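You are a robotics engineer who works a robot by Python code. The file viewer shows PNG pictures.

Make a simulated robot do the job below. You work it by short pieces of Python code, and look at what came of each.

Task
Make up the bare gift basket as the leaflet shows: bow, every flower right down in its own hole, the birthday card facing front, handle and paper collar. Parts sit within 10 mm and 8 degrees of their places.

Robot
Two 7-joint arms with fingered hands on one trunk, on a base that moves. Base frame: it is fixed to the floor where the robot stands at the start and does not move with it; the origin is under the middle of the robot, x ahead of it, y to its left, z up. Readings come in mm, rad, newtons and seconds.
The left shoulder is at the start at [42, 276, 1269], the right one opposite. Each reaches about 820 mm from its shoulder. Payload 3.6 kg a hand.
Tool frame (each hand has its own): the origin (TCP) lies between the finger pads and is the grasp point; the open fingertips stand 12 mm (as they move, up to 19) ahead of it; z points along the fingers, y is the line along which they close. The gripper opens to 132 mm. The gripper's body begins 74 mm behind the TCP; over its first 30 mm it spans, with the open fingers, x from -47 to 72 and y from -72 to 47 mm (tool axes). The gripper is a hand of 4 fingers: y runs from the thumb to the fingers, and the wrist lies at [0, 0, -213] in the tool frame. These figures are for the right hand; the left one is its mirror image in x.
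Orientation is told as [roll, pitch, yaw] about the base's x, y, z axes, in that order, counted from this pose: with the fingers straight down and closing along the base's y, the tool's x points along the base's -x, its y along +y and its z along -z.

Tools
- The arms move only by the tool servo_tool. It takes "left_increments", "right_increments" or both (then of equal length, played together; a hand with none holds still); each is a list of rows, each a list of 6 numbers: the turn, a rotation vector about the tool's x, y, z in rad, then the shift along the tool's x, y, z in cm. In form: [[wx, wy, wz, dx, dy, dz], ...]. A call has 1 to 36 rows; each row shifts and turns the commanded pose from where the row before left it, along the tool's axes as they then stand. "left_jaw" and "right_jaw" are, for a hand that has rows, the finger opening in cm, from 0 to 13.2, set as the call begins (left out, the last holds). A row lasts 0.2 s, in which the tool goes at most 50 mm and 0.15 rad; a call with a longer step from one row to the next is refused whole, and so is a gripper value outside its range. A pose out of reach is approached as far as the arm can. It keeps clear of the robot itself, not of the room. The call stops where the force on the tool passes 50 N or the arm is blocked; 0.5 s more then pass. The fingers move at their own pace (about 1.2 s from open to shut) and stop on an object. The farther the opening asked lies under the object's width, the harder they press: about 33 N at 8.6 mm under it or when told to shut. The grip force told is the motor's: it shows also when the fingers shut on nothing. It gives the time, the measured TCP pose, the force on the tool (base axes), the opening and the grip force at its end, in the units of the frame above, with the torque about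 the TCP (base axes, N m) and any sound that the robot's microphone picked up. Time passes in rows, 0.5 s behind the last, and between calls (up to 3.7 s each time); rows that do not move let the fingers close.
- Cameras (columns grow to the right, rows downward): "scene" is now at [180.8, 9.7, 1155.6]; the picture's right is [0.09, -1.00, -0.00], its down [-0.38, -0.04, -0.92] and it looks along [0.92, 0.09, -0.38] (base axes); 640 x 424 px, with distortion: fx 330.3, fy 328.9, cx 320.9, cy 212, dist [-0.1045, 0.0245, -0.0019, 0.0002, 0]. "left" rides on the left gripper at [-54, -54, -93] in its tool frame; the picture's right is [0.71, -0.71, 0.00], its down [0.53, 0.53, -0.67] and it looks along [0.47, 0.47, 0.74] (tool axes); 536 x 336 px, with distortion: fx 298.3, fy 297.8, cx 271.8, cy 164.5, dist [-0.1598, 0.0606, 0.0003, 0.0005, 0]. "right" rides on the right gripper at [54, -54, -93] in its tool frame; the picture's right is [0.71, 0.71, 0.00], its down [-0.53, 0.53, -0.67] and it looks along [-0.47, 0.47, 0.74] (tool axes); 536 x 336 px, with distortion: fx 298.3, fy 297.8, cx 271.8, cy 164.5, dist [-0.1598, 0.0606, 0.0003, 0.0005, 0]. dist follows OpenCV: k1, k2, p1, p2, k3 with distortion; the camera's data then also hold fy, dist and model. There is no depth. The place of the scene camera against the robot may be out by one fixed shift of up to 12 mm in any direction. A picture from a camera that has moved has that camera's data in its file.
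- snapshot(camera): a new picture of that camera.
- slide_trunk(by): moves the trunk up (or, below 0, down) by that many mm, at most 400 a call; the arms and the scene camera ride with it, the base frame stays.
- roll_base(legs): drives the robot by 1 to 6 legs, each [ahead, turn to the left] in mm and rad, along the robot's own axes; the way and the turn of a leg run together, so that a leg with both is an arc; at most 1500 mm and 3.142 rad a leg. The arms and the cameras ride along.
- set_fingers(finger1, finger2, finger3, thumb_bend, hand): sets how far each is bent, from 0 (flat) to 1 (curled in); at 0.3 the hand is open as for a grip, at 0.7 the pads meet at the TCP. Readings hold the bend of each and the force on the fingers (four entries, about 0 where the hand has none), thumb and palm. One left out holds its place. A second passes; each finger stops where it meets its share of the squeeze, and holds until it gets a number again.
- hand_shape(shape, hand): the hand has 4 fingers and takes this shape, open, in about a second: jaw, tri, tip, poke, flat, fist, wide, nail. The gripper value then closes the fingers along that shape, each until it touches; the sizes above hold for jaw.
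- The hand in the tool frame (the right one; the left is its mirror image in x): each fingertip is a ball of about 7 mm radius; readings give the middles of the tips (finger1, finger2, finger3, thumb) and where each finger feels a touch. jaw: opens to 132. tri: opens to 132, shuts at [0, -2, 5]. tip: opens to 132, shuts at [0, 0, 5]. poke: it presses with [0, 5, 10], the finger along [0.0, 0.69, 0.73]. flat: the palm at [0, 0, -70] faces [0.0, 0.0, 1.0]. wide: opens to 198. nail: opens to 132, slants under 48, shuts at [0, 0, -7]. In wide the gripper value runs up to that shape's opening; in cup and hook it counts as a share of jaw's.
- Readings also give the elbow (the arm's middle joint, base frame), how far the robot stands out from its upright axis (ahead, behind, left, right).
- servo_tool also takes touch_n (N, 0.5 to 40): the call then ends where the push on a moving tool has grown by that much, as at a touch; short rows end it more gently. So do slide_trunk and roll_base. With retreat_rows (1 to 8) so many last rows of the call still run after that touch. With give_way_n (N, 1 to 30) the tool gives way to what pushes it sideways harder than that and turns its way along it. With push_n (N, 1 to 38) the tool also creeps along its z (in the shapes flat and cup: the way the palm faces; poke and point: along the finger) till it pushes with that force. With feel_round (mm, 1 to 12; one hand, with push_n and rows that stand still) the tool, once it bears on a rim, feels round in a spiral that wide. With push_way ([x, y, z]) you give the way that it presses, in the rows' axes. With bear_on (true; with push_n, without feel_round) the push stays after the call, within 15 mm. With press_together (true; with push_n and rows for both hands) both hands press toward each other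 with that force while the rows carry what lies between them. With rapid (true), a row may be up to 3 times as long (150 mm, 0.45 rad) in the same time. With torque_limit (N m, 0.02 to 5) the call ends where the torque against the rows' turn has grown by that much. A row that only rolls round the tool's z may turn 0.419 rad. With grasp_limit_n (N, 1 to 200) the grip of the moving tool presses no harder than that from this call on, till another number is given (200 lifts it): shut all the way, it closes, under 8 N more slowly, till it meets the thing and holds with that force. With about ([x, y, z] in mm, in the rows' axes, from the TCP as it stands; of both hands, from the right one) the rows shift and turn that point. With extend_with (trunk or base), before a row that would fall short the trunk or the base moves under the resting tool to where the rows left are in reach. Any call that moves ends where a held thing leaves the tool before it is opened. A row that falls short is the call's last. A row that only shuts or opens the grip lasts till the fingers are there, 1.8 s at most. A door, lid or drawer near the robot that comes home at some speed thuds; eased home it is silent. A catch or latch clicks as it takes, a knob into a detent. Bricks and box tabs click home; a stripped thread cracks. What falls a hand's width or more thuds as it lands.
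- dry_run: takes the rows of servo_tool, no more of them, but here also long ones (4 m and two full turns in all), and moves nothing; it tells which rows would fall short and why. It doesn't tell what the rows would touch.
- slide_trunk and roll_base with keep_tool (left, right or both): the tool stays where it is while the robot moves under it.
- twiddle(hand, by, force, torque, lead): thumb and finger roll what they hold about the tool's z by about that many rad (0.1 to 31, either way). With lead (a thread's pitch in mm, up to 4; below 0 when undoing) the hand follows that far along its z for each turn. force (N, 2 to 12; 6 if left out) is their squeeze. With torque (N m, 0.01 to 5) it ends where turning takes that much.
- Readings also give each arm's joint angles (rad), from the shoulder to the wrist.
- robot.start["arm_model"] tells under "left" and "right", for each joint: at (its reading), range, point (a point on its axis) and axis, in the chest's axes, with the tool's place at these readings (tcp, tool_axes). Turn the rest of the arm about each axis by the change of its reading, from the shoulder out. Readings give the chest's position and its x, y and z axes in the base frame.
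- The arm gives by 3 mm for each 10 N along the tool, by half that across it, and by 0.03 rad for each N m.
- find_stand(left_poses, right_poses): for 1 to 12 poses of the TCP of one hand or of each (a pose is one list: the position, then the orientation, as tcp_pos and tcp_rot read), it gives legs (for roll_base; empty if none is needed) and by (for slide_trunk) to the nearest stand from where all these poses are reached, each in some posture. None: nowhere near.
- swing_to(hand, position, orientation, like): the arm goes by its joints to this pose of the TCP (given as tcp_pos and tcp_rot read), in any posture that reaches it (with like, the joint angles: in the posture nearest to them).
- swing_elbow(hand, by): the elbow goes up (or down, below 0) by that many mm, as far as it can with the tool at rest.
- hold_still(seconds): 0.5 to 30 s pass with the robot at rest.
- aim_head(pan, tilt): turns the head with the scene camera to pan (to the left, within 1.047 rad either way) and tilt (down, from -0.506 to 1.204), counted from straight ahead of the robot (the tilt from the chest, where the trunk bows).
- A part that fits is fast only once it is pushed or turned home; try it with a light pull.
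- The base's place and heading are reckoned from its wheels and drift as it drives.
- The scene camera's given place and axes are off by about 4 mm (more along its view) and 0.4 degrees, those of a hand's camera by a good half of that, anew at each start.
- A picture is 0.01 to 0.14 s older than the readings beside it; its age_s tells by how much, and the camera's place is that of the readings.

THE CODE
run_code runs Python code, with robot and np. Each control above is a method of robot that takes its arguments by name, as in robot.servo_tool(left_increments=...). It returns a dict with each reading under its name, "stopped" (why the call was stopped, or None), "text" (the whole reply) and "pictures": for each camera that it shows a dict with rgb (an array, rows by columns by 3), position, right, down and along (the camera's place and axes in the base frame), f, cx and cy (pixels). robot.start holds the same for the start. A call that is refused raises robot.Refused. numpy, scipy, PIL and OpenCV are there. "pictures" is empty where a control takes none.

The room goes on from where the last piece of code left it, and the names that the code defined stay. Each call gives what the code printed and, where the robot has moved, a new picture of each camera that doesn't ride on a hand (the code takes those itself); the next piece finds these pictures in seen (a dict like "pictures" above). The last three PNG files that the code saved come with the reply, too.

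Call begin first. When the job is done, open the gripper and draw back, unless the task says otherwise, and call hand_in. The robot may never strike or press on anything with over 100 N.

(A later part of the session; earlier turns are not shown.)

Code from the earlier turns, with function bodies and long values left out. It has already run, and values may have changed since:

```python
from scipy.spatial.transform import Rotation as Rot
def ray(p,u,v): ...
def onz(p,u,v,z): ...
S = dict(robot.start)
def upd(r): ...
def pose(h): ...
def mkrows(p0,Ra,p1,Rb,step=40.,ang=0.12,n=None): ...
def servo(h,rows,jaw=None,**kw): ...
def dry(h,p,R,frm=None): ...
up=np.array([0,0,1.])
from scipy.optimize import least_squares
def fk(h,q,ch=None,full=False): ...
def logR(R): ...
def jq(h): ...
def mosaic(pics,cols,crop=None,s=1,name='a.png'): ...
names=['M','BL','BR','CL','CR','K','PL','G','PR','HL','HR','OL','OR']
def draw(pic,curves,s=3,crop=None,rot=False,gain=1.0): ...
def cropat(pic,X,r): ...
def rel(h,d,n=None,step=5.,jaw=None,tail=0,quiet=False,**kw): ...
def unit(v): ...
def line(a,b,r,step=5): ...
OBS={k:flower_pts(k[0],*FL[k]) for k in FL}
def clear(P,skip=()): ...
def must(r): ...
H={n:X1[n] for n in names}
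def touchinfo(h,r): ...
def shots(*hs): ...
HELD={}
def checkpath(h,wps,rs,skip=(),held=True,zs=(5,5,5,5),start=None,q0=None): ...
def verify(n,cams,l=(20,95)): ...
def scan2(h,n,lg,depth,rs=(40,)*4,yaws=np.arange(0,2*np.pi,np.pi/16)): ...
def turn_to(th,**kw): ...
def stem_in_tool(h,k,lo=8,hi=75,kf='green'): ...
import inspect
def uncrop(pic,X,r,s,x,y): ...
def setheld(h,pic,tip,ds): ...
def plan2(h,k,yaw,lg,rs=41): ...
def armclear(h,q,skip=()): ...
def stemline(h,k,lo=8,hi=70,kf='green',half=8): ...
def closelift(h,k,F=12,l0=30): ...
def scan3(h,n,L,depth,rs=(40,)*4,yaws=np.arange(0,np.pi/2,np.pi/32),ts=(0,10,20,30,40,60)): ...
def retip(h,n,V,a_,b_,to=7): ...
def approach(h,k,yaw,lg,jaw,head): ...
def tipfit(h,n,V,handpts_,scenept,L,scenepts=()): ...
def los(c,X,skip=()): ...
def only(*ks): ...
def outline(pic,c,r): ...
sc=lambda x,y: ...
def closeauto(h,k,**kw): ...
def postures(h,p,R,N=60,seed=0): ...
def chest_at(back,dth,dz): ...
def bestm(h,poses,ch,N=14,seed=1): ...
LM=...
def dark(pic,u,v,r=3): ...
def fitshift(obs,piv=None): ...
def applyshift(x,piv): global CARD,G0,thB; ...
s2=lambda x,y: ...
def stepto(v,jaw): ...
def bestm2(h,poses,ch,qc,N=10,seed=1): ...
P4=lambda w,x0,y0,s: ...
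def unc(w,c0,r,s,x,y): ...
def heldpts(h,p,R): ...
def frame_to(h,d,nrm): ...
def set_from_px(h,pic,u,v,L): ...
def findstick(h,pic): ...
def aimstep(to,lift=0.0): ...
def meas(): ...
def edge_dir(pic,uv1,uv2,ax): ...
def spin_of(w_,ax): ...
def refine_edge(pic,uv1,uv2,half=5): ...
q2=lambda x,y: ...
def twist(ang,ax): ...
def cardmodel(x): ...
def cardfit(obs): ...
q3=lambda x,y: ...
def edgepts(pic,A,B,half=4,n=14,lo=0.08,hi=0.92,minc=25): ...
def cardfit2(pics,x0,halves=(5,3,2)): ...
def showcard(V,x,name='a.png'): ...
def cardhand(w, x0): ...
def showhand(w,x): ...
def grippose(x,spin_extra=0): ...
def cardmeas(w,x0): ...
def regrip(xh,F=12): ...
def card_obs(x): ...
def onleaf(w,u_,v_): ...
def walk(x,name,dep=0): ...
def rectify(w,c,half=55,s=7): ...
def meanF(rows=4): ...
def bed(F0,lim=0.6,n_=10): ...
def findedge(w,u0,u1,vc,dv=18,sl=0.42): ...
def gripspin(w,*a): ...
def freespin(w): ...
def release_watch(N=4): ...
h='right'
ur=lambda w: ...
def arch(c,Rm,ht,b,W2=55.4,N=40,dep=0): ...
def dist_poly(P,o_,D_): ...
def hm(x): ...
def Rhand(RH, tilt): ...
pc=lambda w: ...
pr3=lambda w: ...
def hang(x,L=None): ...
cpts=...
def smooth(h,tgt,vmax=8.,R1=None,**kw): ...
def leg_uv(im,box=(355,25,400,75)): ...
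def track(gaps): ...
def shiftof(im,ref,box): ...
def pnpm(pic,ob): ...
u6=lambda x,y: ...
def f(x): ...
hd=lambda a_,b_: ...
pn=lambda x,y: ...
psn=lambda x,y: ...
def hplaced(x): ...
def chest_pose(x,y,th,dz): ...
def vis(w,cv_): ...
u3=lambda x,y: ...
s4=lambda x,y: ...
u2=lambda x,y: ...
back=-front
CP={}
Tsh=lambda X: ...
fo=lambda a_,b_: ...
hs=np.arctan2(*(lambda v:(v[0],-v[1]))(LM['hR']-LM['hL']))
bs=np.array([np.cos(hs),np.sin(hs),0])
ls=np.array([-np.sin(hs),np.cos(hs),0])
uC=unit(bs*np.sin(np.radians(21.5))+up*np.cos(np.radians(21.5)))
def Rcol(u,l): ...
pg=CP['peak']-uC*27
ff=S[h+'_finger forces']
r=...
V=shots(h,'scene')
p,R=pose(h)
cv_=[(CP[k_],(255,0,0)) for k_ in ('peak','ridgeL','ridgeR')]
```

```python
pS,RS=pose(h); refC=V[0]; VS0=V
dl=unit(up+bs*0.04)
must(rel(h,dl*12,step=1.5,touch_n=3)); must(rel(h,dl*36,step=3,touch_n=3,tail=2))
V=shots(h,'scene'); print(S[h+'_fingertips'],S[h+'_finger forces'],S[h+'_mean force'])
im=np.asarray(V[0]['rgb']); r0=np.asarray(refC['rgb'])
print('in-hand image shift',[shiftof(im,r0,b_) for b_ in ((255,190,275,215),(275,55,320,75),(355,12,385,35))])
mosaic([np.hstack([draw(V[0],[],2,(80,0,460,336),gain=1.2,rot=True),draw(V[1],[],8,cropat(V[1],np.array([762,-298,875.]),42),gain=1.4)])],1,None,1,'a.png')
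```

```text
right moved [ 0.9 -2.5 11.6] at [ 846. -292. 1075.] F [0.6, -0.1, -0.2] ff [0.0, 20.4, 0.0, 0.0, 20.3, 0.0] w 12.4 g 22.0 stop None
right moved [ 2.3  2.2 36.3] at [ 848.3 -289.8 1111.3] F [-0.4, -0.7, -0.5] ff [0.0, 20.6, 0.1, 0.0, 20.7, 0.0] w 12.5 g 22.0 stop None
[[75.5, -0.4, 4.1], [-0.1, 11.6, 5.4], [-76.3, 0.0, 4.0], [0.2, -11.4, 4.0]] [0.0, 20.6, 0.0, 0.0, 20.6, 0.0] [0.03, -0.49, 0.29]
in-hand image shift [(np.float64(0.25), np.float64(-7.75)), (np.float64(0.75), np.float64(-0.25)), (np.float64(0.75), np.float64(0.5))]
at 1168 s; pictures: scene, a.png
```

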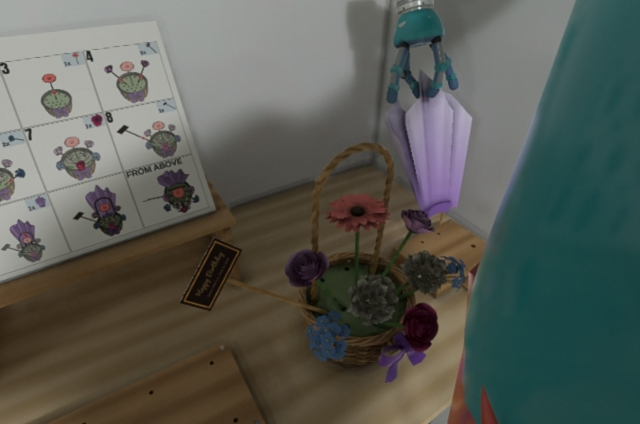

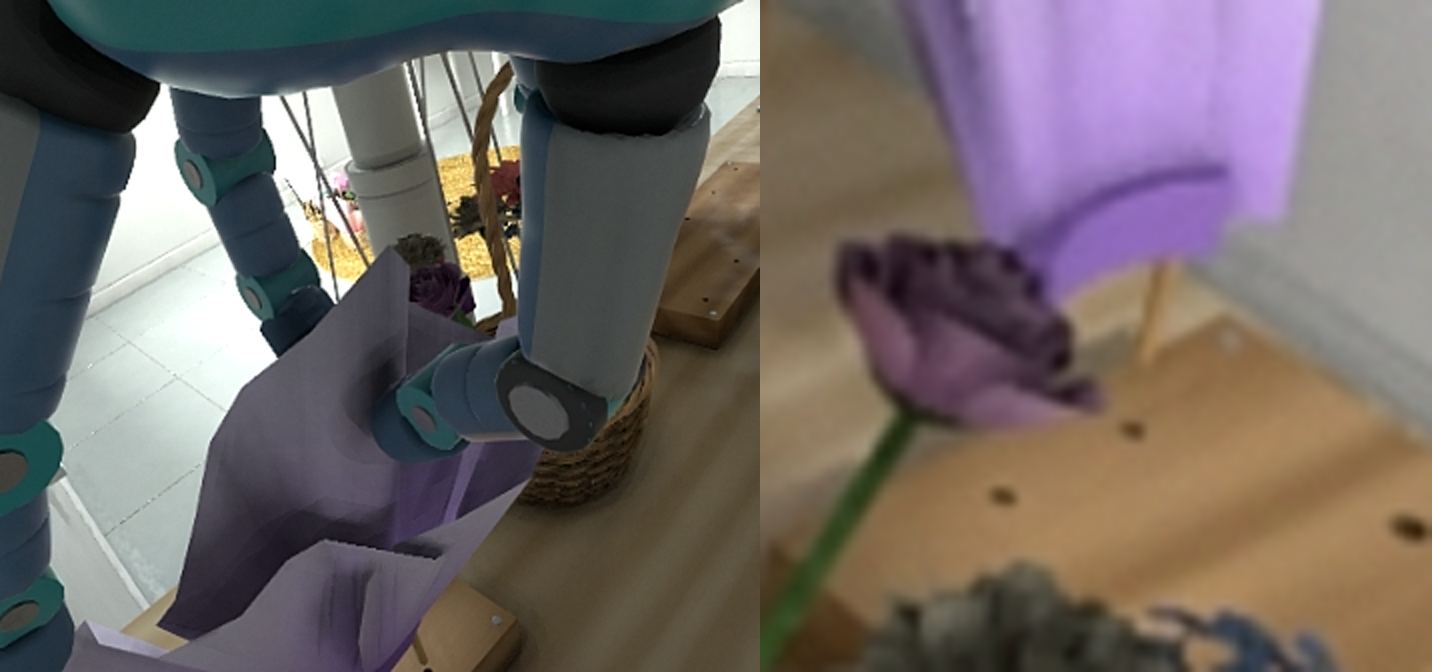

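```python
cS=cropat(V[1],np.array([762,-298,875.]),42); s8=lambda a_,b_:(cS[0]+(a_-760+.5)/8-.5,cS[1]+(b_+.5)/8-.5)
w=V[1]; oL=onz(w,*dark(w,*s8(1002,496),3),836.2); oR=onz(w,*dark(w,*s8(1132,430),3),836.2); hR_=onz(w,*dark(w,*s8(1407,528),4),836.2); print(oL,oR,np.linalg.norm(oL-oR),hR_-LM['hR'])
oL-=(hR_-LM['hR']); oR-=(hR_-LM['hR']); print('stand holes',oL,oR,'heading',hd(oL,oR),'from handle holes',((oL+oR)/2-(LM['hL']+LM['hR'])/2)@np.c_[bs,ls])
V1=V
smooth(h,pose(h)[0]+[0,10,95],6)
V=shots(h,'scene'); p,R=pose(h); M_=lambda X:p+R@(RS.T@(X-pS))
cv_=[(np.array([M_(o_+dl*8),M_(o_-dl*30)]),(0,255,0)) for o_ in (oL,oR)]; cc=M_((oL+oR)/2)
mosaic([np.hstack([draw(V[0],cv_,10,(215,-10,295,60),gain=1.4,rot=True),draw(V[1],cv_,10,cropat(V[1],cc,35),gain=1.3)])],1,None,1,'a.png')
```

```text
[ 759.325 -273.61   836.2  ] [ 763.64  -321.608  836.2  ] 48.191987514654734 [-0.324  0.62   0.   ]
stand holes [ 759.649 -274.229  836.2  ] [ 763.964 -322.228  836.2  ] heading 0.08966242920053298 from handle holes [65.518 -0.152]
right at [ 848.1 -281.1 1206.5] [-0.1, 0.2, -0.2]
at 1174 s; pictures: scene, a.png
```

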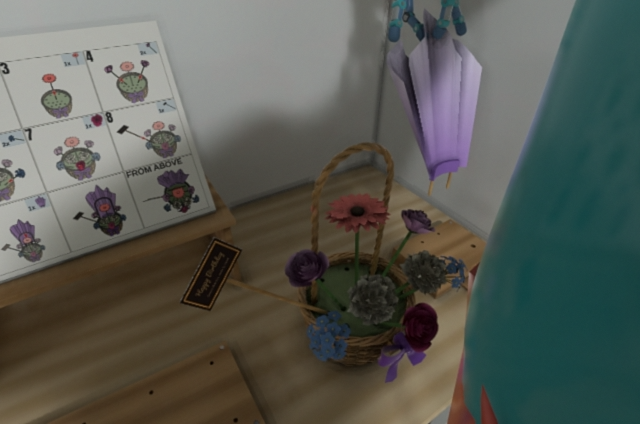

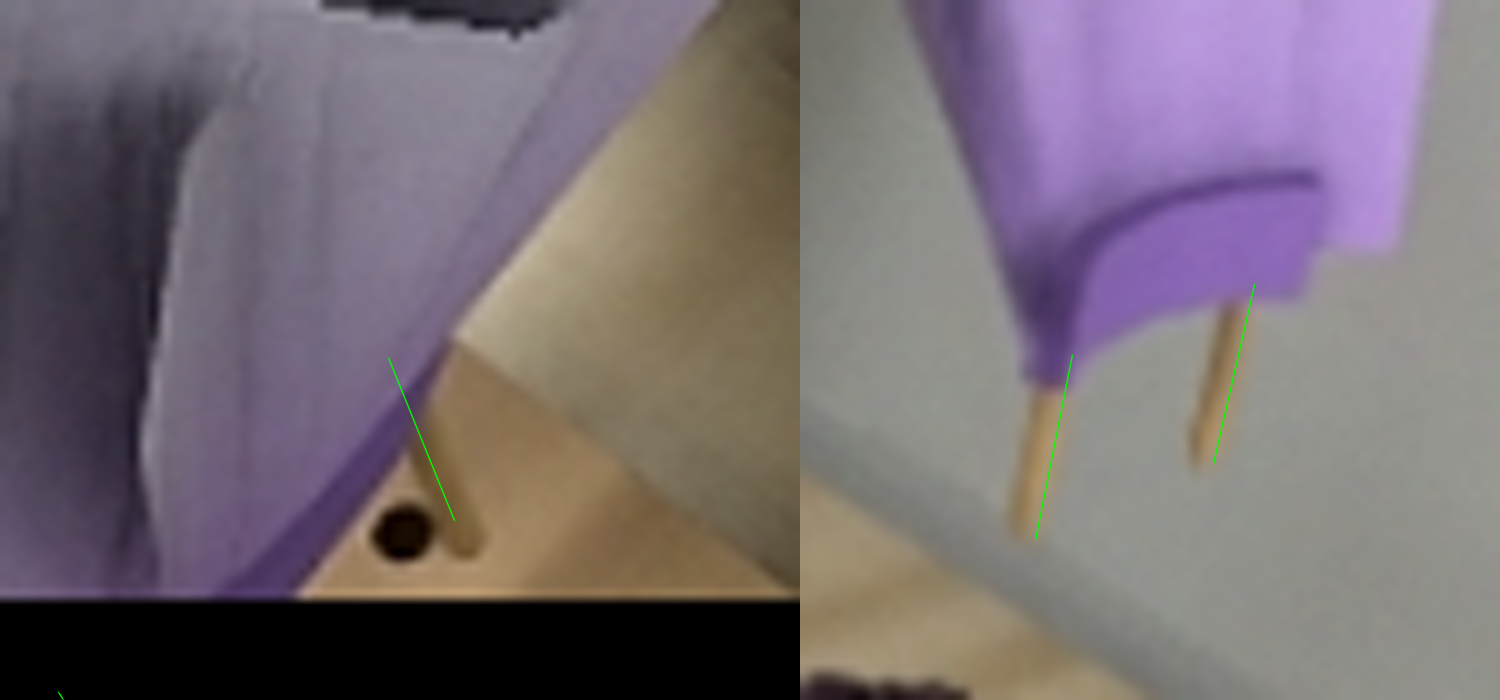

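```python
cS=cropat(V[1],cc,35); ps10=lambda a_,b_:ray(V[1],cS[0]+(a_-800+.5)/10-.5,cS[1]+(b_+.5)/10-.5); ph10=lambda a_,b_:ray(V[0],294-((a_+.5)/10-.5),59-((b_+.5)/10-.5))
R0=R@RS.T@Rot.from_rotvec([0,0,hs]).as_matrix()@Rot.from_rotvec([0,0.04,0]).as_matrix(); c0_=M_((oL+oR)/2-dl*28)
def pegs(x): Rm=R0@Rot.from_rotvec(x[3:6]).as_matrix(); c=c0_+x[:3]; return c+Rm[:,1]*24.2,c-Rm[:,1]*24.2,Rm
def f(x):
    tl,tr,Rm=pegs(x); r=[]
    for t_,(o_,D_),sg in ((tl,ps10(1023,529),.5),(tr,ps10(1202,456),.5),(tl,ph10(463,540),.4)): v=t_-o_; r+=list((v-D_*(v@D_))/sg)
    for t_,(o_,D_),sg in ((tl,ps10(1048,394),.4),(tr,ps10(1231,307),.4),(tl,ph10(426,445),.4)): r.append((t_-o_)@unit(np.cross(D_,Rm[:,2]))/sg)
    return np.r_[r,x[:3]/3,x[3]/0.01,x[4]/0.03,x[5]/0.015]
s=least_squares(f,np.zeros(6),x_scale=[1,1,1,.01,.01,.01]); tl,tr,Rm=pegs(s.x); print(s.x[:3].round(1),np.degrees(s.x[3:]).round(1),s.fun.round(1)); print(tl,tr,Rm)
HELD[h]={'kind':'O','c':R.T@((tl+tr)/2-p),'Rm':R.T@Rm}
# outline of the collar for clearance checks
fan=[('peak','ridgeL'),('peak','ridgeR'),('ridgeL','shL'),('ridgeR','shR'),('tipL','cornL'),('tipR','cornR'),('cornR','bR'),('shL','baseL'),('ridgeL','bandTL'),('ridgeR','bandTR'),('bandTL','bandTR'),('bandBL','bandBR')]
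CP['bL']=Tsh(cpts['baseL'][0]); CP['cornL']=np.array([805.,-195.,1005.]); fan+=[('cornL','bL'),('bL','bandBL'),('bR','bandBR')]
PC=np.vstack([line(CP[a_],CP[b_],4) for a_,b_ in fan]); PC[:,:3]=(PC[:,:3]-pS)@RS
PP=np.vstack([line(t_,t_+Rm[:,2]*40,2.3) for t_ in (tl,tr)]); PP[:,:3]=(PP[:,:3]-p)@R; HELD[h]['pts']=np.vstack([PC,PP]); OBS.pop('collar',None)
midO=(H['OL']+H['OR'])/2; RB=Rot.from_rotvec([0,0,hd(H['OL'],H['OR'])]).as_matrix(); Rn=RB@HELD[h]['Rm'].T; print('turn needed',np.degrees(logR(Rn@R.T)).round(1))
at=lambda dz,bk=0: midO+[0,0,dz]+back*bk-Rn@HELD[h]['c']
wps=[(at(75,55)+[0,-170,0],Rn),(at(60,40),Rn),(at(45,8),Rn),(at(12),Rn),(at(-33),Rn)]
res=checkpath(h,wps,(75,12,75,12)); r=dry(h,[w[0] for w in wps],[w[1] for w in wps])
for o_ in ('pH','pG','pPR','pPL','rim'): print(o_,[clear(heldpts(h,w[0],Rn),only(o_))[0] for w in wps])
```

```text
[ 3.2 -0.7 -2.1] [0.3 1.7 0.1] [-0.9 -0.8  0.   0.2 -0.2  0.5  0.8  0.6 -0.3  0.8  0.3  1.   1.1 -0.2 -0.7  0.6  1.   0.1]
[ 763.935 -266.498  949.908] [ 768.792 -314.653  949.733] [[ 0.992 -0.1    0.07 ]
 [ 0.1    0.995  0.003]
 [-0.07   0.004  0.998]]
turn needed [ 0.2 -4.  -0.3]
   [ 849. -211. 1216.] (43.8, 'pG') ikerr 6.9 jm 0.02 q [ 0.53  1.73 -0.64  1.48 -1.26  1.74  0.44] wrist [ 912. -203. 1419.]
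   [ 834.  -42. 1201.] (35.8, 'rim') ikerr 0.0 jm 0.16 q [ 0.81  1.38 -0.68  1.63 -1.38  1.85  0.92] wrist [ 897.  -35. 1404.]
   [ 802.  -45. 1186.] (16.5, 'pH') ikerr 0.0 jm 0.2 q [ 0.72  1.43 -0.66  1.78 -1.35  1.77  0.99] wrist [ 865.  -38. 1389.]
   [ 794.  -46. 1153.] (9.0, 'pH') ikerr 0.0 jm 0.28 q [ 0.66  1.42 -0.69  1.8  -1.4   1.7   0.99] wrist [ 857.  -39. 1356.]
   [ 794.  -46. 1108.] (-0.1, 'rim') ikerr 0.0 jm 0.34 q [ 0.6   1.37 -0.73  1.77 -1.48  1.62  0.97] wrist [ 857.  -39. 1311.]
right hand would fall short: row 5, 6, 7, 8, 9, 10, 11, 12 (row 5: joint 3, 6 at its end (1 is at the shoulder); short by 8.0 mm and 0.401 rad; the last pose is in reach with the trunk moved by -150.0 mm; with extend_with the robot looks for a place from which the rows are in reach)
right fingertips at the last pose, as now bent (base frame): [[922.0, -438.0, 1292.0], [926.0, -515.0, 1292.0], [950.0, -587.0, 1281.0], [947.0, -510.0, 1282.0]]
pH [79.6, 47.9, 16.5, 9.0, 7.8]
pG [97.2, 48.3, 25.6, 27.9, 39.1]
pPR [72.3, 72.6, 45.5, 42.7, 42.2]
pPL [193.5, 77.0, 50.2, 46.5, 42.2]
rim [98.6, 35.8, 20.2, 11.1, -0.1]
at 1174 s; pictures: scene
```

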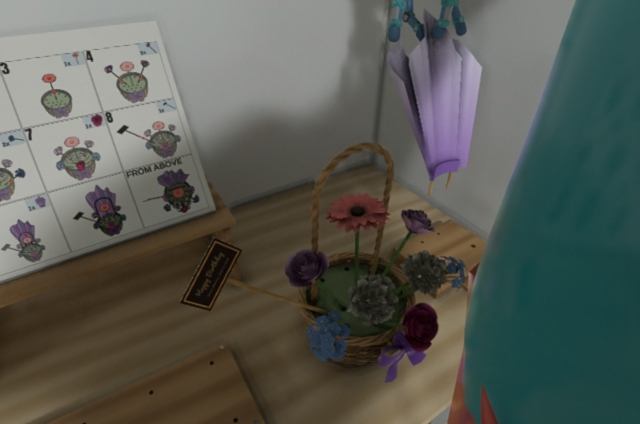

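```python
print(jq(h),S['right_elbow'],S['chest position'],S['trunk travel left (down, up)'],pose(h)[0])
wps=[(at(45,50)+[0,-190,0],Rn),(at(45,40),Rn),(at(42,8),Rn),(at(12),Rn),(at(-36),Rn)]
res=checkpath(h,wps,(75,12,75,12))
def dryfine(h,wps,step=25,ang=0.12):
    p0,Ra=pose(h); rows=[]
    for p_,R_ in wps: rows+=mkrows(p0,Ra,np.array(p_,float),R_,step,ang); p0,Ra=np.array(p_,float),R_
    r=robot.dry_run(**{h+'_increments':rows[:36]}); print(len(rows),r['text']); return 'every row' in r['text']
dryfine(h,wps)
```

```text
[ 0.536  1.78  -0.792  1.302 -1.213  1.744  0.188] [643.0, -325.9, 1453.1] [265.4, 127.0, 1388.3] [-666.0, 10.0] [ 847.5 -280.5 1207.1]
   [ 844. -231. 1186.] (42.3, 'pG') ikerr 10.2 jm 0.02 q [ 0.55  1.78 -0.81  1.48 -1.22  1.61  0.37] wrist [ 907. -224. 1389.]
   [ 834.  -42. 1186.] (20.5, 'rim') ikerr 0.0 jm 0.24 q [ 0.85  1.4  -0.8   1.63 -1.36  1.77  0.9 ] wrist [ 897.  -35. 1389.]
   [ 802.  -45. 1183.] (15.8, 'rim') ikerr 0.0 jm 0.27 q [ 0.79  1.47 -0.78  1.78 -1.32  1.71  0.98] wrist [ 865.  -38. 1386.]
   [ 794.  -46. 1153.] (9.0, 'pH') ikerr 0.0 jm 0.33 q [ 0.73  1.46 -0.81  1.81 -1.36  1.64  0.98] wrist [ 857.  -39. 1356.]
   [ 794.  -46. 1105.] (-1.5, 'rim') ikerr 0.0 jm 0.39 q [ 0.68  1.4  -0.85  1.77 -1.44  1.56  0.96] wrist [ 857.  -39. 1308.]
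40 right hand would fall short: row 16, 17, 18, 19, 20, 21, 22, 23, 24, 25, 26 (row 16: joint 3, 6 at its end (1 is at the shoulder); short by 2.0 mm and 0.122 rad; the last pose is in reach with the trunk moved by -150.0 mm; with extend_with the robot looks for a place from which the rows are in reach)
right fingertips at the last pose, as now bent (base frame): [[878.0, -442.0, 1231.0], [881.0, -519.0, 1231.0], [906.0, -591.0, 1220.0], [903.0, -514.0, 1221.0]]
at 1174 s; pictures: scene
```

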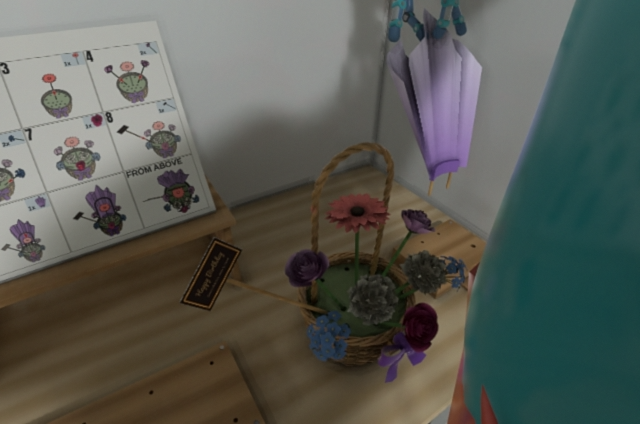

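```python
users={}
for k_,v in list(globals().items()):
    if inspect.isfunction(v):
        def names(c):
            import dis; s_={i.argval for i in dis.get_instructions(c) if i.opname=='LOAD_GLOBAL'}
            for k2 in c.co_consts:
                if hasattr(k2,'co_code'): s_|=names(k2)
            return s_
        for g_ in names(v.__code__):
            if g_ in globals() and not inspect.isfunction(globals()[g_]) and not inspect.ismodule(globals()[g_]) and not inspect.isclass(globals()[g_]): users.setdefault(g_,[]).append(k_)
for g_,u_ in users.items(): print(g_,u_[:7])
```

```text
V0 ['sc']
cS ['sc', 'q3', 'psn', 's8', 'ps10']
R0 ['rpy2R', 'R2rpy', 'pegs']
robot ['snap', 'servo', 'dry', 'refresh', 'hover', 'servo2', 'dryline']
S ['upd', 'pose', 'brief', 'goto', 'tips', 'chest', 'jq']
CAM ['tool_for_cam', 'fromtcp']
Ld ['rect', 'view', 'lview', 'r2uv', 'panel']
Lr ['rect', 'view', 'lview', 'r2uv', 'panel']
up ['view', 'lview', 'letgo', 'pickplan', 'letgo2', 'scan2', 'plan2']
Lc ['view', 'lview']
Ln ['view', 'lview']
O ['view', 'lview']
KM ['fk', 'ik', 'jmargin', 'postures']
sift ['match']
pw ['panel']
C12 ['panel']
ph ['panel']
CAL ['cal', 'bigBA', 'inhand', 'setheld', 'set_from_px']
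CS ['cal']
PB ['Q']
org ['Q']
tile ['Q']
G0 ['toB', 'frB', 'holeaxis', 'fitshift', 'applyshift']
Rb ['toB', 'frB']
FV ['F']
FLAT ['bigBA']
FL ['flcv', 'pickplan', 'hover', 'grab', 'stem_in_tool', 'plan2', 'stemline']
HD ['flcv', 'flower_pts', 'hover', 'plan2', 'approach']
handpts ['handw']
OBS ['clear', 'letgo', 'letgo2', 'closelift', 'only', 'applyshift']
HELD ['sethold', 'heldpts', 'checkpath', 'align', 'tcp_for', 'setcamhold', 'tipnow']
H ['holeaxis', 'pnp2', 'report', 'showins', 'scan', 'letgo', 'letgo2']
FREE ['pnp2', 'insert']
PLACED ['letgo', 'letgo2']
g_ ['arc']
tipw ['arc']
sd_ ['arc']
ch0 ['chest_at', 'chest_pose']
thB ['applyshift', 'hplaced']
LM ['applyshift']
X1 ['applyshift']
CARD ['applyshift']
h ['stepto', 'aimstep', 'meas', 'twist', 'gripspin', 'regrip', 'meanF']
LK ['aimstep', 'meas']
d ['aimstep', 'meas', 'cardmodel', 'cardfit', 'cardfit2', 'showcard', 'showhand']
front ['aimstep', 'spin_of', 'cardmodel', 'cardfit', 'cardfit2']
n ['aimstep', 'meas', 'cardmodel', 'showcard', 'showhand', 'grippose', 'gripspin']
pics ['aimstep', 'meas']
o ['cardmodel', 'bed']
CW ['cardmodel']
CH ['cardmodel']
EDG ['cardfit2', 'cardhand', 'cardmeas']
gripK ['regrip']
nl ['onleaf', 'walk', 'rectify']
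P0 ['onleaf']
found ['walk']
ptop ['walk']
gK ['freespin']
V ['psn', 'pn', 'ps10', 'ph10']
c0 ['hm']
mid ['hplaced']
LH ['hplaced']
piv ['Tsh']
x ['Tsh']
CV ['fo']
RS ['M_']
pS ['M_']
R ['M_']
p ['M_']
c0_ ['pegs']
back ['at']
midO ['at']
Rn ['at']
at 1174 s; pictures: none, as the robot has not moved
```

```python
R0=np.diag([-1.,1.,-1.]); del pegs
print(np.degrees(np.linalg.norm(logR(pose(h)[1].T@R))),np.degrees(np.linalg.norm(logR(pose(h)[1].T@fk(h,jq(h))[1]))))
wps=[(at(55,52)+[0,-190,0],Rn),(at(50,40),Rn),(at(42,6),Rn),(at(12),Rn),(at(-36),Rn)]
res=checkpath(h,wps,(75,12,75,12)); dryfine(h,wps)
```

```text
0.0 0.22732332571151384
   [ 846. -231. 1196.] (78.9, 'pPR') ikerr 0.0 jm 0.29 q [ 0.54  1.78 -0.77  1.47 -1.22  1.64  0.37] wrist [ 909. -224. 1399.]
   [ 834.  -42. 1191.] (25.7, 'rim') ikerr 0.0 jm 0.22 q [ 0.84  1.4  -0.78  1.63 -1.36  1.79  0.91] wrist [ 897.  -35. 1394.]
   [ 800.  -45. 1183.] (14.7, 'pH') ikerr 0.0 jm 0.26 q [ 0.77  1.47 -0.76  1.79 -1.33  1.71  0.99] wrist [ 863.  -38. 1386.]
   [ 794.  -46. 1153.] (9.0, 'pH') ikerr 0.0 jm 0.33 q [ 0.72  1.45 -0.78  1.81 -1.37  1.65  0.99] wrist [ 857.  -39. 1356.]
   [ 794.  -46. 1105.] (-1.5, 'rim') ikerr 0.0 jm 0.38 q [ 0.66  1.39 -0.82  1.77 -1.45  1.57  0.96] wrist [ 857.  -39. 1308.]
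17 every row is in reach
right fingertips at the last pose, as now bent (base frame): [[800.0, -122.0, 1101.0], [781.0, -47.0, 1103.0], [785.0, 30.0, 1100.0], [804.0, -45.0, 1096.0]]
at 1174 s; pictures: scene
```

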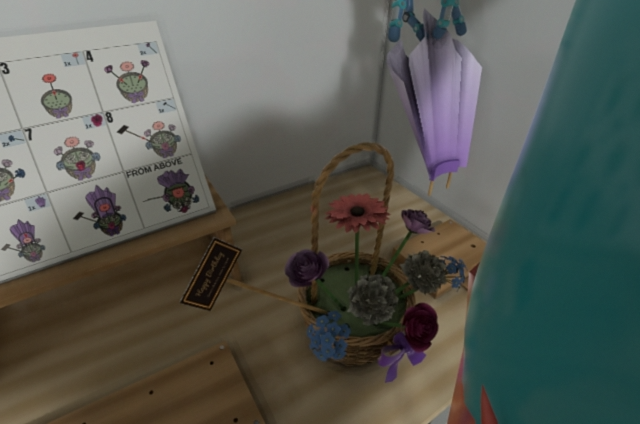

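```python
smooth(h,wps[0][0],7,R1=Rn); smooth(h,wps[1][0],8); smooth(h,wps[2][0],4,touch_n=2); smooth(h,at(14),3,touch_n=2)
def pegsnow(p,R): c=p+R@HELD[h]['c']; Rm=R@HELD[h]['Rm']; return c+Rm[:,1]*24.2,c-Rm[:,1]*24.2,Rm
def showpegs(name='a.png'):
    V=shots(h,'scene'); p,R=pose(h); tl,tr,Rm=pegsnow(p,R); print('pegs - holes',(tl-H['OL']).round(1),(tr-H['OR']).round(1),'tilt',np.degrees(Rm[:2,2]).round(1))
    cv_=[(tl,(255,0,0)),(tr,(255,0,0)),(H['OL'],(255,255,0)),(H['OR'],(255,255,0))]
    mosaic([np.hstack([draw(V[0],cv_,10,(220,-10,290,62),gain=1.5,rot=True),draw(V[1],cv_,12,cropat(V[1],midO+[0,0,14],30),gain=1.9)])],1,None,1,name); return V
V=showpegs(); print('in-hand image shift',[shiftof(np.asarray(V[0]['rgb']),np.asarray(V1[0]['rgb']),b_) for b_ in ((275,55,320,75),)])
```

```text
right at [ 844.9 -230.2 1195.8] [0.8, 0.0, -0.9]
right at [ 834.   -43.3 1190.1] [0.4, 0.0, -0.7]
right at [ 800.5  -45.7 1183. ] [-0.5, 0.0, -1.2]
right at [ 792.4  -44.4 1154.4] [-0.1, 0.5, -1.0]
pegs - holes [-2.6  1.5 13.6] [-2.5  1.4 13.8] tilt [ 0.3 -0. ]
in-hand image shift [(np.float64(0.5), np.float64(0.25))]
at 1192 s; pictures: scene, a.png
```

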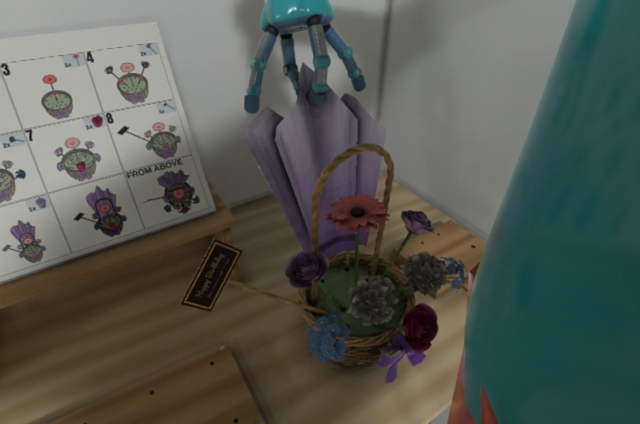

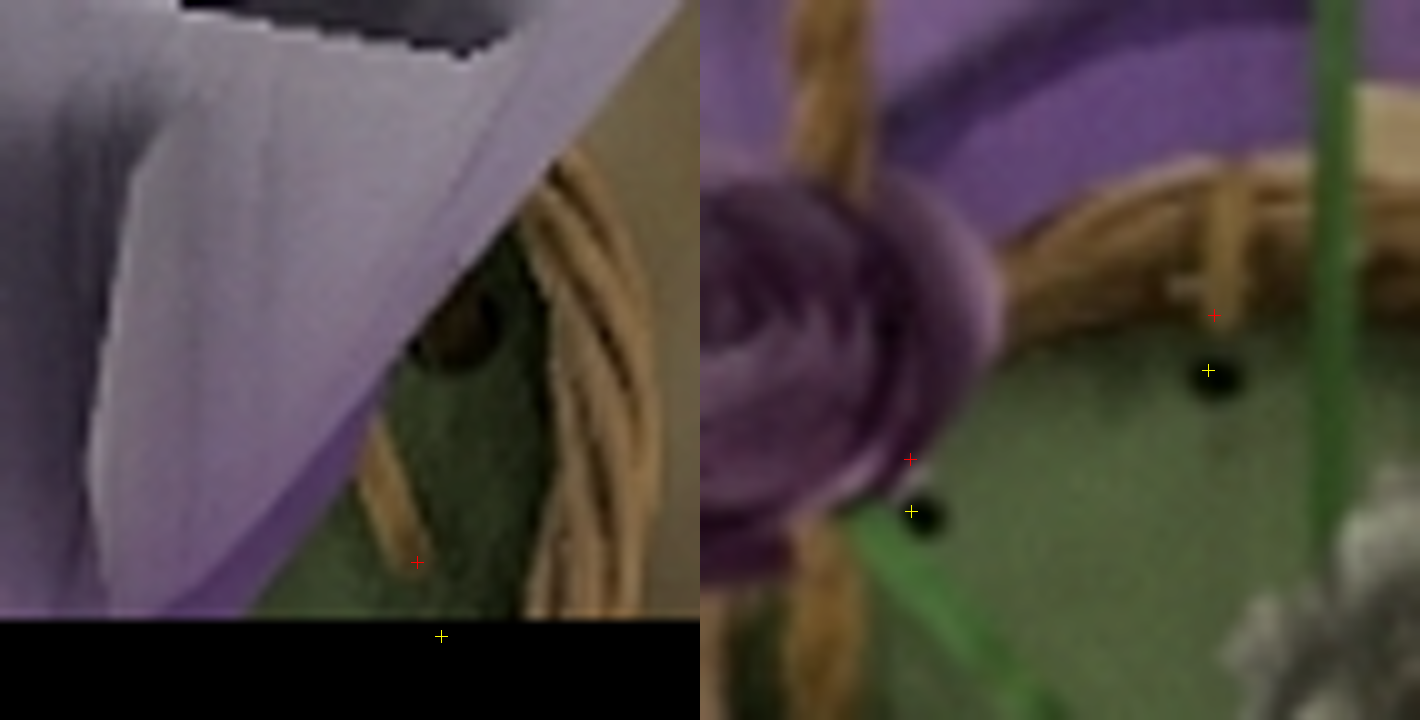

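```python
import inspect
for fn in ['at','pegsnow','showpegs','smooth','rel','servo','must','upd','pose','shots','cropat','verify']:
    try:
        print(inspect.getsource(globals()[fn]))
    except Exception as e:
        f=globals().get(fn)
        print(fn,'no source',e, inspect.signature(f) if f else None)
print(h, pose(h))
print(pegsnow())
```

```text
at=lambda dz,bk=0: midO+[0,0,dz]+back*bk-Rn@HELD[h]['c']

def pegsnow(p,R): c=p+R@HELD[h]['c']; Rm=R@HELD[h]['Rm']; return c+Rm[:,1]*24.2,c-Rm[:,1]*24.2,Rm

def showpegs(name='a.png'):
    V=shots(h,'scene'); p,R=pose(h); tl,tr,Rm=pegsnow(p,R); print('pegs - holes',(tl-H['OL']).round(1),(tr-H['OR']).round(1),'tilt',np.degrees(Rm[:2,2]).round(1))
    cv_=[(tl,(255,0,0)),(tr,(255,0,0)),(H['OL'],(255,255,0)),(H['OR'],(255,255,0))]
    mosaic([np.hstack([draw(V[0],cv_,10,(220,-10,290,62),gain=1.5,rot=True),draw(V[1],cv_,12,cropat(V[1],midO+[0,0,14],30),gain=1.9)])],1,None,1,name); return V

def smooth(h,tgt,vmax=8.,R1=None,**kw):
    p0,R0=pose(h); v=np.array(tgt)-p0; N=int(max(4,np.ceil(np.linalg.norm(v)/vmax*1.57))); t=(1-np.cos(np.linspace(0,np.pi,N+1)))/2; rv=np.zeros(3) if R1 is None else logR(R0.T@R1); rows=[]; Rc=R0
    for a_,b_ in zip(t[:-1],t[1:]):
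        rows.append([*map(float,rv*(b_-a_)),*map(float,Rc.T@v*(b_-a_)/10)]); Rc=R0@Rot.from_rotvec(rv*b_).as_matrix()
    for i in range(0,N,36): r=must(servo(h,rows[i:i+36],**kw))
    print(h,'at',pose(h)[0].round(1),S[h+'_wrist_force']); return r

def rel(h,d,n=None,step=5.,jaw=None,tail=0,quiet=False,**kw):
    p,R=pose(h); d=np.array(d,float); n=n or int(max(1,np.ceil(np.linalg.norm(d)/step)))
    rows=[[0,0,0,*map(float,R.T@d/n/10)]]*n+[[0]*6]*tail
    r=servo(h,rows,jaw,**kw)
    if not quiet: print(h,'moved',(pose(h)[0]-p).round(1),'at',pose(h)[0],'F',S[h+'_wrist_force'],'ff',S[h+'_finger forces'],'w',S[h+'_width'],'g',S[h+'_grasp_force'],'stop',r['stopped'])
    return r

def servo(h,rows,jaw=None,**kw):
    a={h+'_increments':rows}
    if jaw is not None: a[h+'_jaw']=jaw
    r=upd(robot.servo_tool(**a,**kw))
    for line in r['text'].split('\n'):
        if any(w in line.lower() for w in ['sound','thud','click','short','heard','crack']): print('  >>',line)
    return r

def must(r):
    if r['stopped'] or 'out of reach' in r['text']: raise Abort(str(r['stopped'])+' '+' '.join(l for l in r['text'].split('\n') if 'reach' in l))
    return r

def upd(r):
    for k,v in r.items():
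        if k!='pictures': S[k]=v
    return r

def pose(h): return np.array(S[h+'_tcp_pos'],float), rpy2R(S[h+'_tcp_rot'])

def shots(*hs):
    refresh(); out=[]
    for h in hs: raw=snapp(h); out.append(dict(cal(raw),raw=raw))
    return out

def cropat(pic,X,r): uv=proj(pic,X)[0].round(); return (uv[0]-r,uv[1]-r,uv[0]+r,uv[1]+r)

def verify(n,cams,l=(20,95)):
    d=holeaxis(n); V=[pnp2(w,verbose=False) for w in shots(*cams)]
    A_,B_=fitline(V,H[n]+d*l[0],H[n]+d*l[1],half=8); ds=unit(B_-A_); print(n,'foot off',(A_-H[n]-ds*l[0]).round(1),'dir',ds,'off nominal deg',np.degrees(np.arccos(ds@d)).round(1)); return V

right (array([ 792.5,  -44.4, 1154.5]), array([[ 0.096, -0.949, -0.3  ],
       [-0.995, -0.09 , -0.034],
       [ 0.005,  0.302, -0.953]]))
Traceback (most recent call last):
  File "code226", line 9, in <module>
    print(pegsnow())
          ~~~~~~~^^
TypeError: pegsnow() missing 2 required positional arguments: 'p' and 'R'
at 1192 s; pictures: none, as the robot has not moved
```

```python
p,R=pose(h); print('now',p,'target',at(5), Rn.round(3))
smooth(h,at(5),vmax=3,R1=Rn,touch_n=2.5)
upd(robot.hold_still(seconds=0.6))
V=showpegs()
```

```text
now [ 792.5  -44.4 1154.5] target [ 793.863  -45.891 1146.07 ] [[ 0.094 -0.95  -0.296]
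 [-0.996 -0.089 -0.033]
 [ 0.006  0.298 -0.955]]
right at [ 795.   -46.  1147.4] [0.0, -0.6, -0.2]
pegs - holes [ 1.5 -1.3  6.1] [ 1.6 -1.4  6.6] tilt [-0.1  0.3]
at 1194 s; pictures: scene, a.png
```

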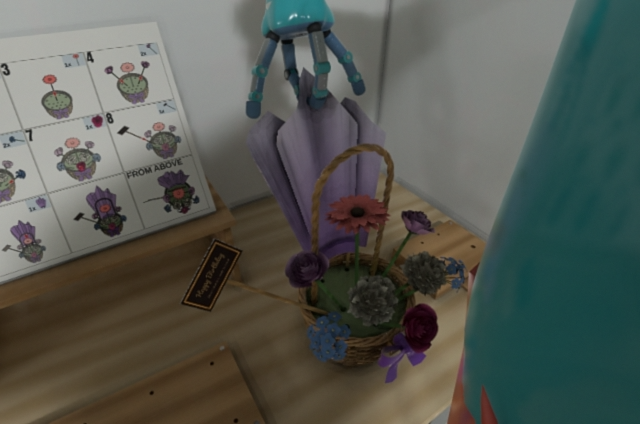

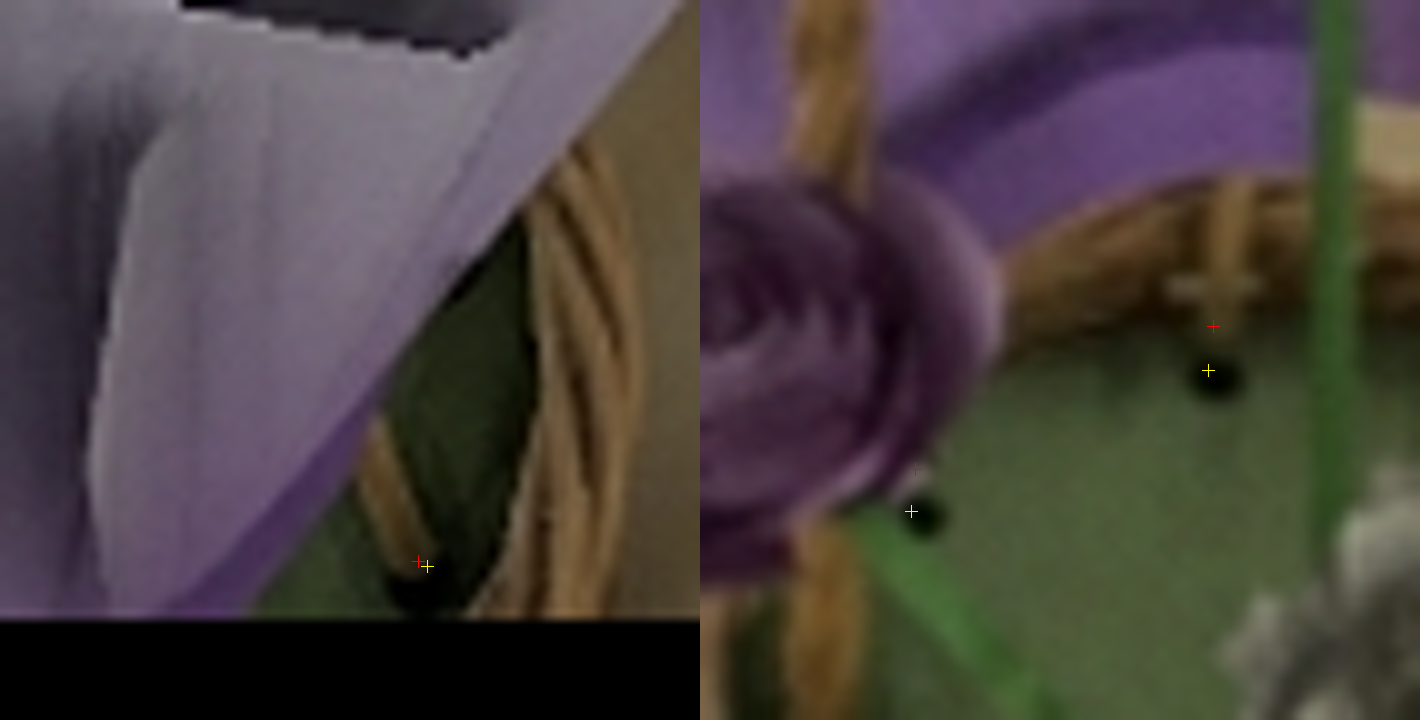

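```python
must(rel(h,[-0.9,0.8,-4],n=4,tail=2,touch_n=2.0))
V=showpegs()
```

```text
right moved [-0.8  0.5 -5.1] at [ 794.1  -45.3 1142.4] F [-0.6, 0.5, 0.2] ff [0.1, 20.8, 0.0, 0.0, 20.9, 0.0] w 12.6 g 22.1 stop None
pegs - holes [ 0.8 -0.8  1. ] [ 0.9 -0.9  1.5] tilt [-0.1  0.3]
at 1196 s; pictures: scene, a.png
```

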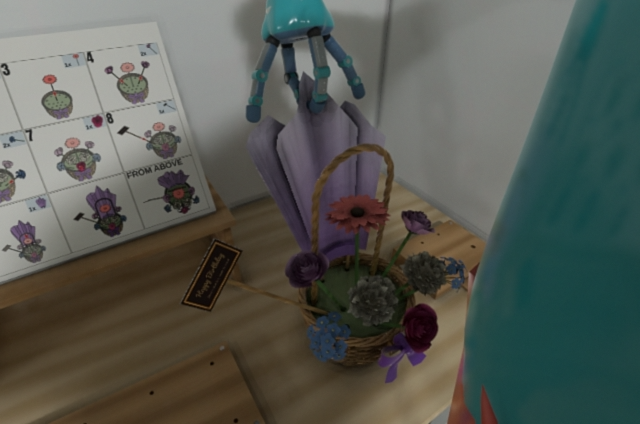

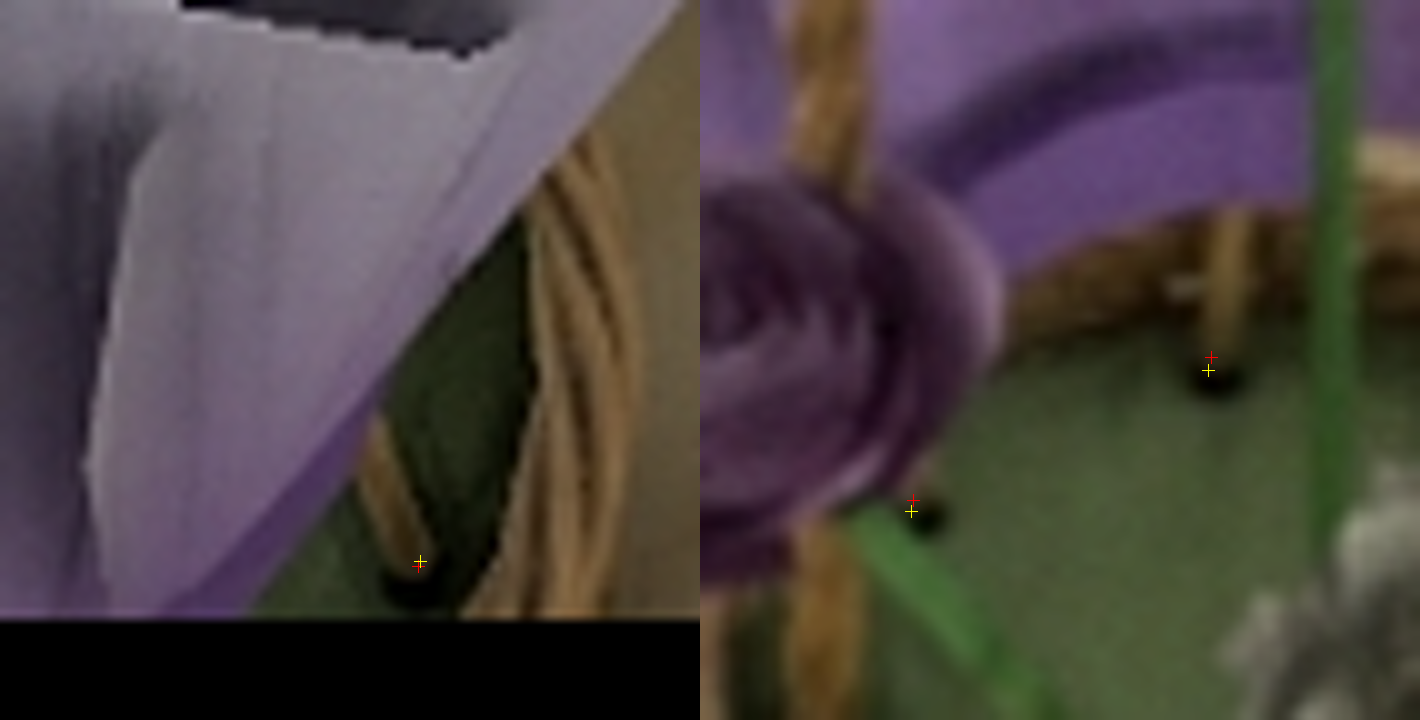

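```python
must(rel(h,[-0.4,0.4,-8],n=8,tail=2,touch_n=2.0))
V=showpegs()
```

```text
right moved [-0.6 -0.9 -7.5] at [ 793.6  -46.2 1134.9] F [-0.6, -0.3, -1.4] ff [0.0, 21.0, 0.0, 0.0, 20.9, 0.1] w 12.6 g 22.0 stop None
pegs - holes [ 0.2 -1.7 -6.4] [ 0.3 -1.8 -5.9] tilt [-0.1  0.3]
at 1199 s; pictures: scene, a.png
```

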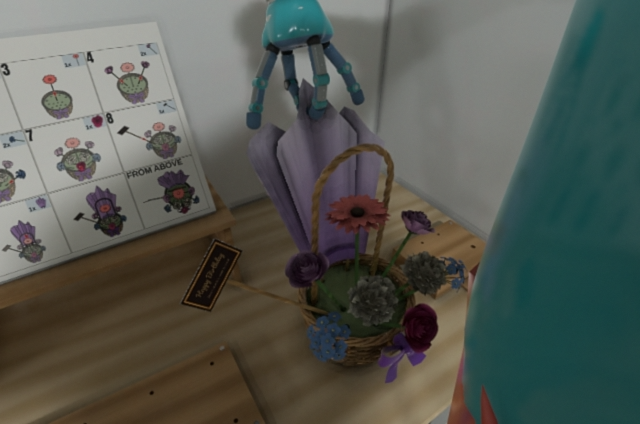

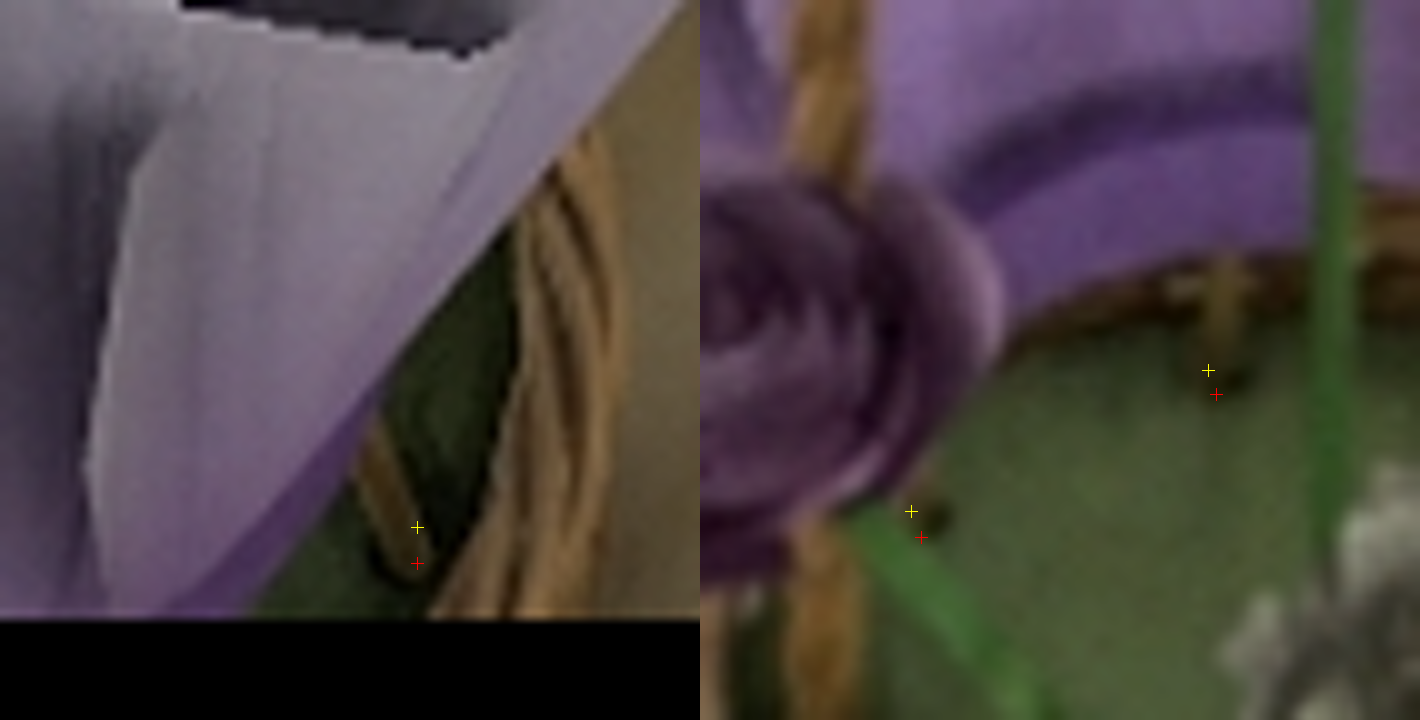

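```python
r=rel(h,[0,0.7,-16],n=12,tail=3,touch_n=2.5)
V=showpegs()
```

```text
right moved [ -0.1   0.6 -16.4] at [ 793.5  -45.6 1118.6] F [-0.2, 0.1, -0.4] ff [0.0, 9.8, 0.0, 0.1, 9.8, 0.0] w 11.8 g 10.9 stop None
pegs - holes [  0.1  -1.  -22.8] [  0.2  -1.1 -22.3] tilt [-0.1  0.3]
at 1202 s; pictures: scene, a.png
```

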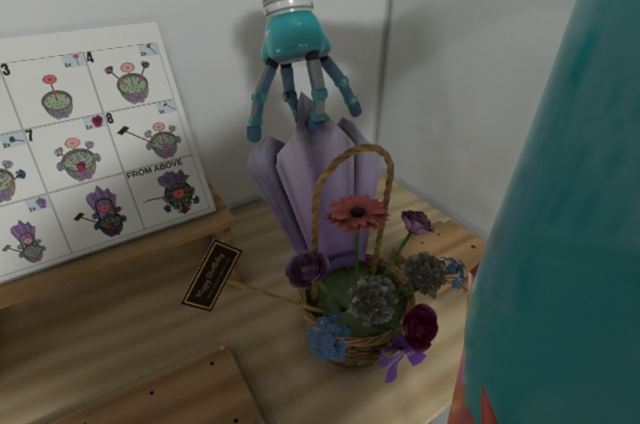

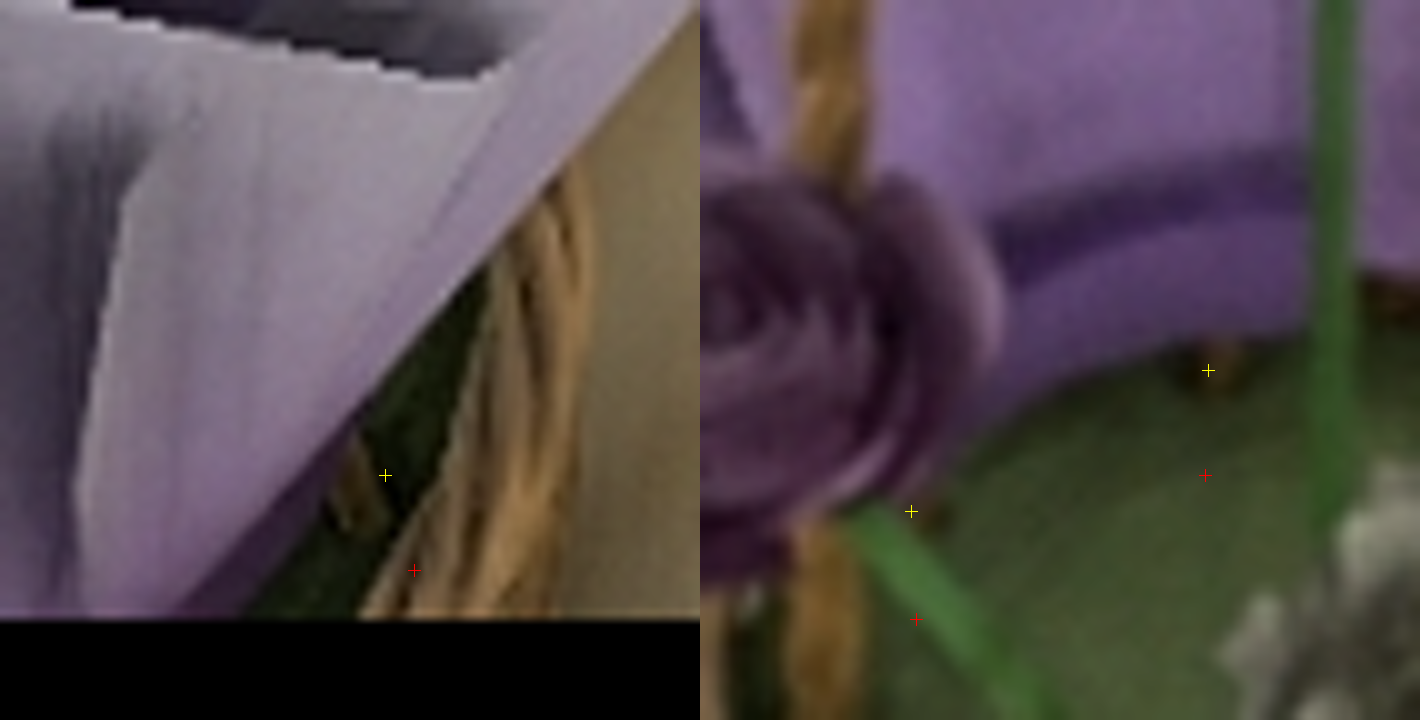

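```python
F0=meanF(4); print(F0)
r=rel(h,[0,0,-7],n=7,tail=3,touch_n=2.0)
print(meanF(4)-F0)
V=showpegs()
```

```text
[-0.03  0.2  -0.41]
right moved [-0.5  2.  -8.8] at [ 793.   -43.6 1109.8] F [0.1, -0.3, 1.1] ff [0.1, 10.0, 0.0, 0.0, 10.1, 0.0] w 11.7 g 10.7 stop None
[ 0.1  -0.14  0.78]
pegs - holes [ -0.3   0.9 -31.6] [ -0.2   0.8 -31.1] tilt [-0.1  0.3]
at 1207 s; pictures: scene, a.png
```

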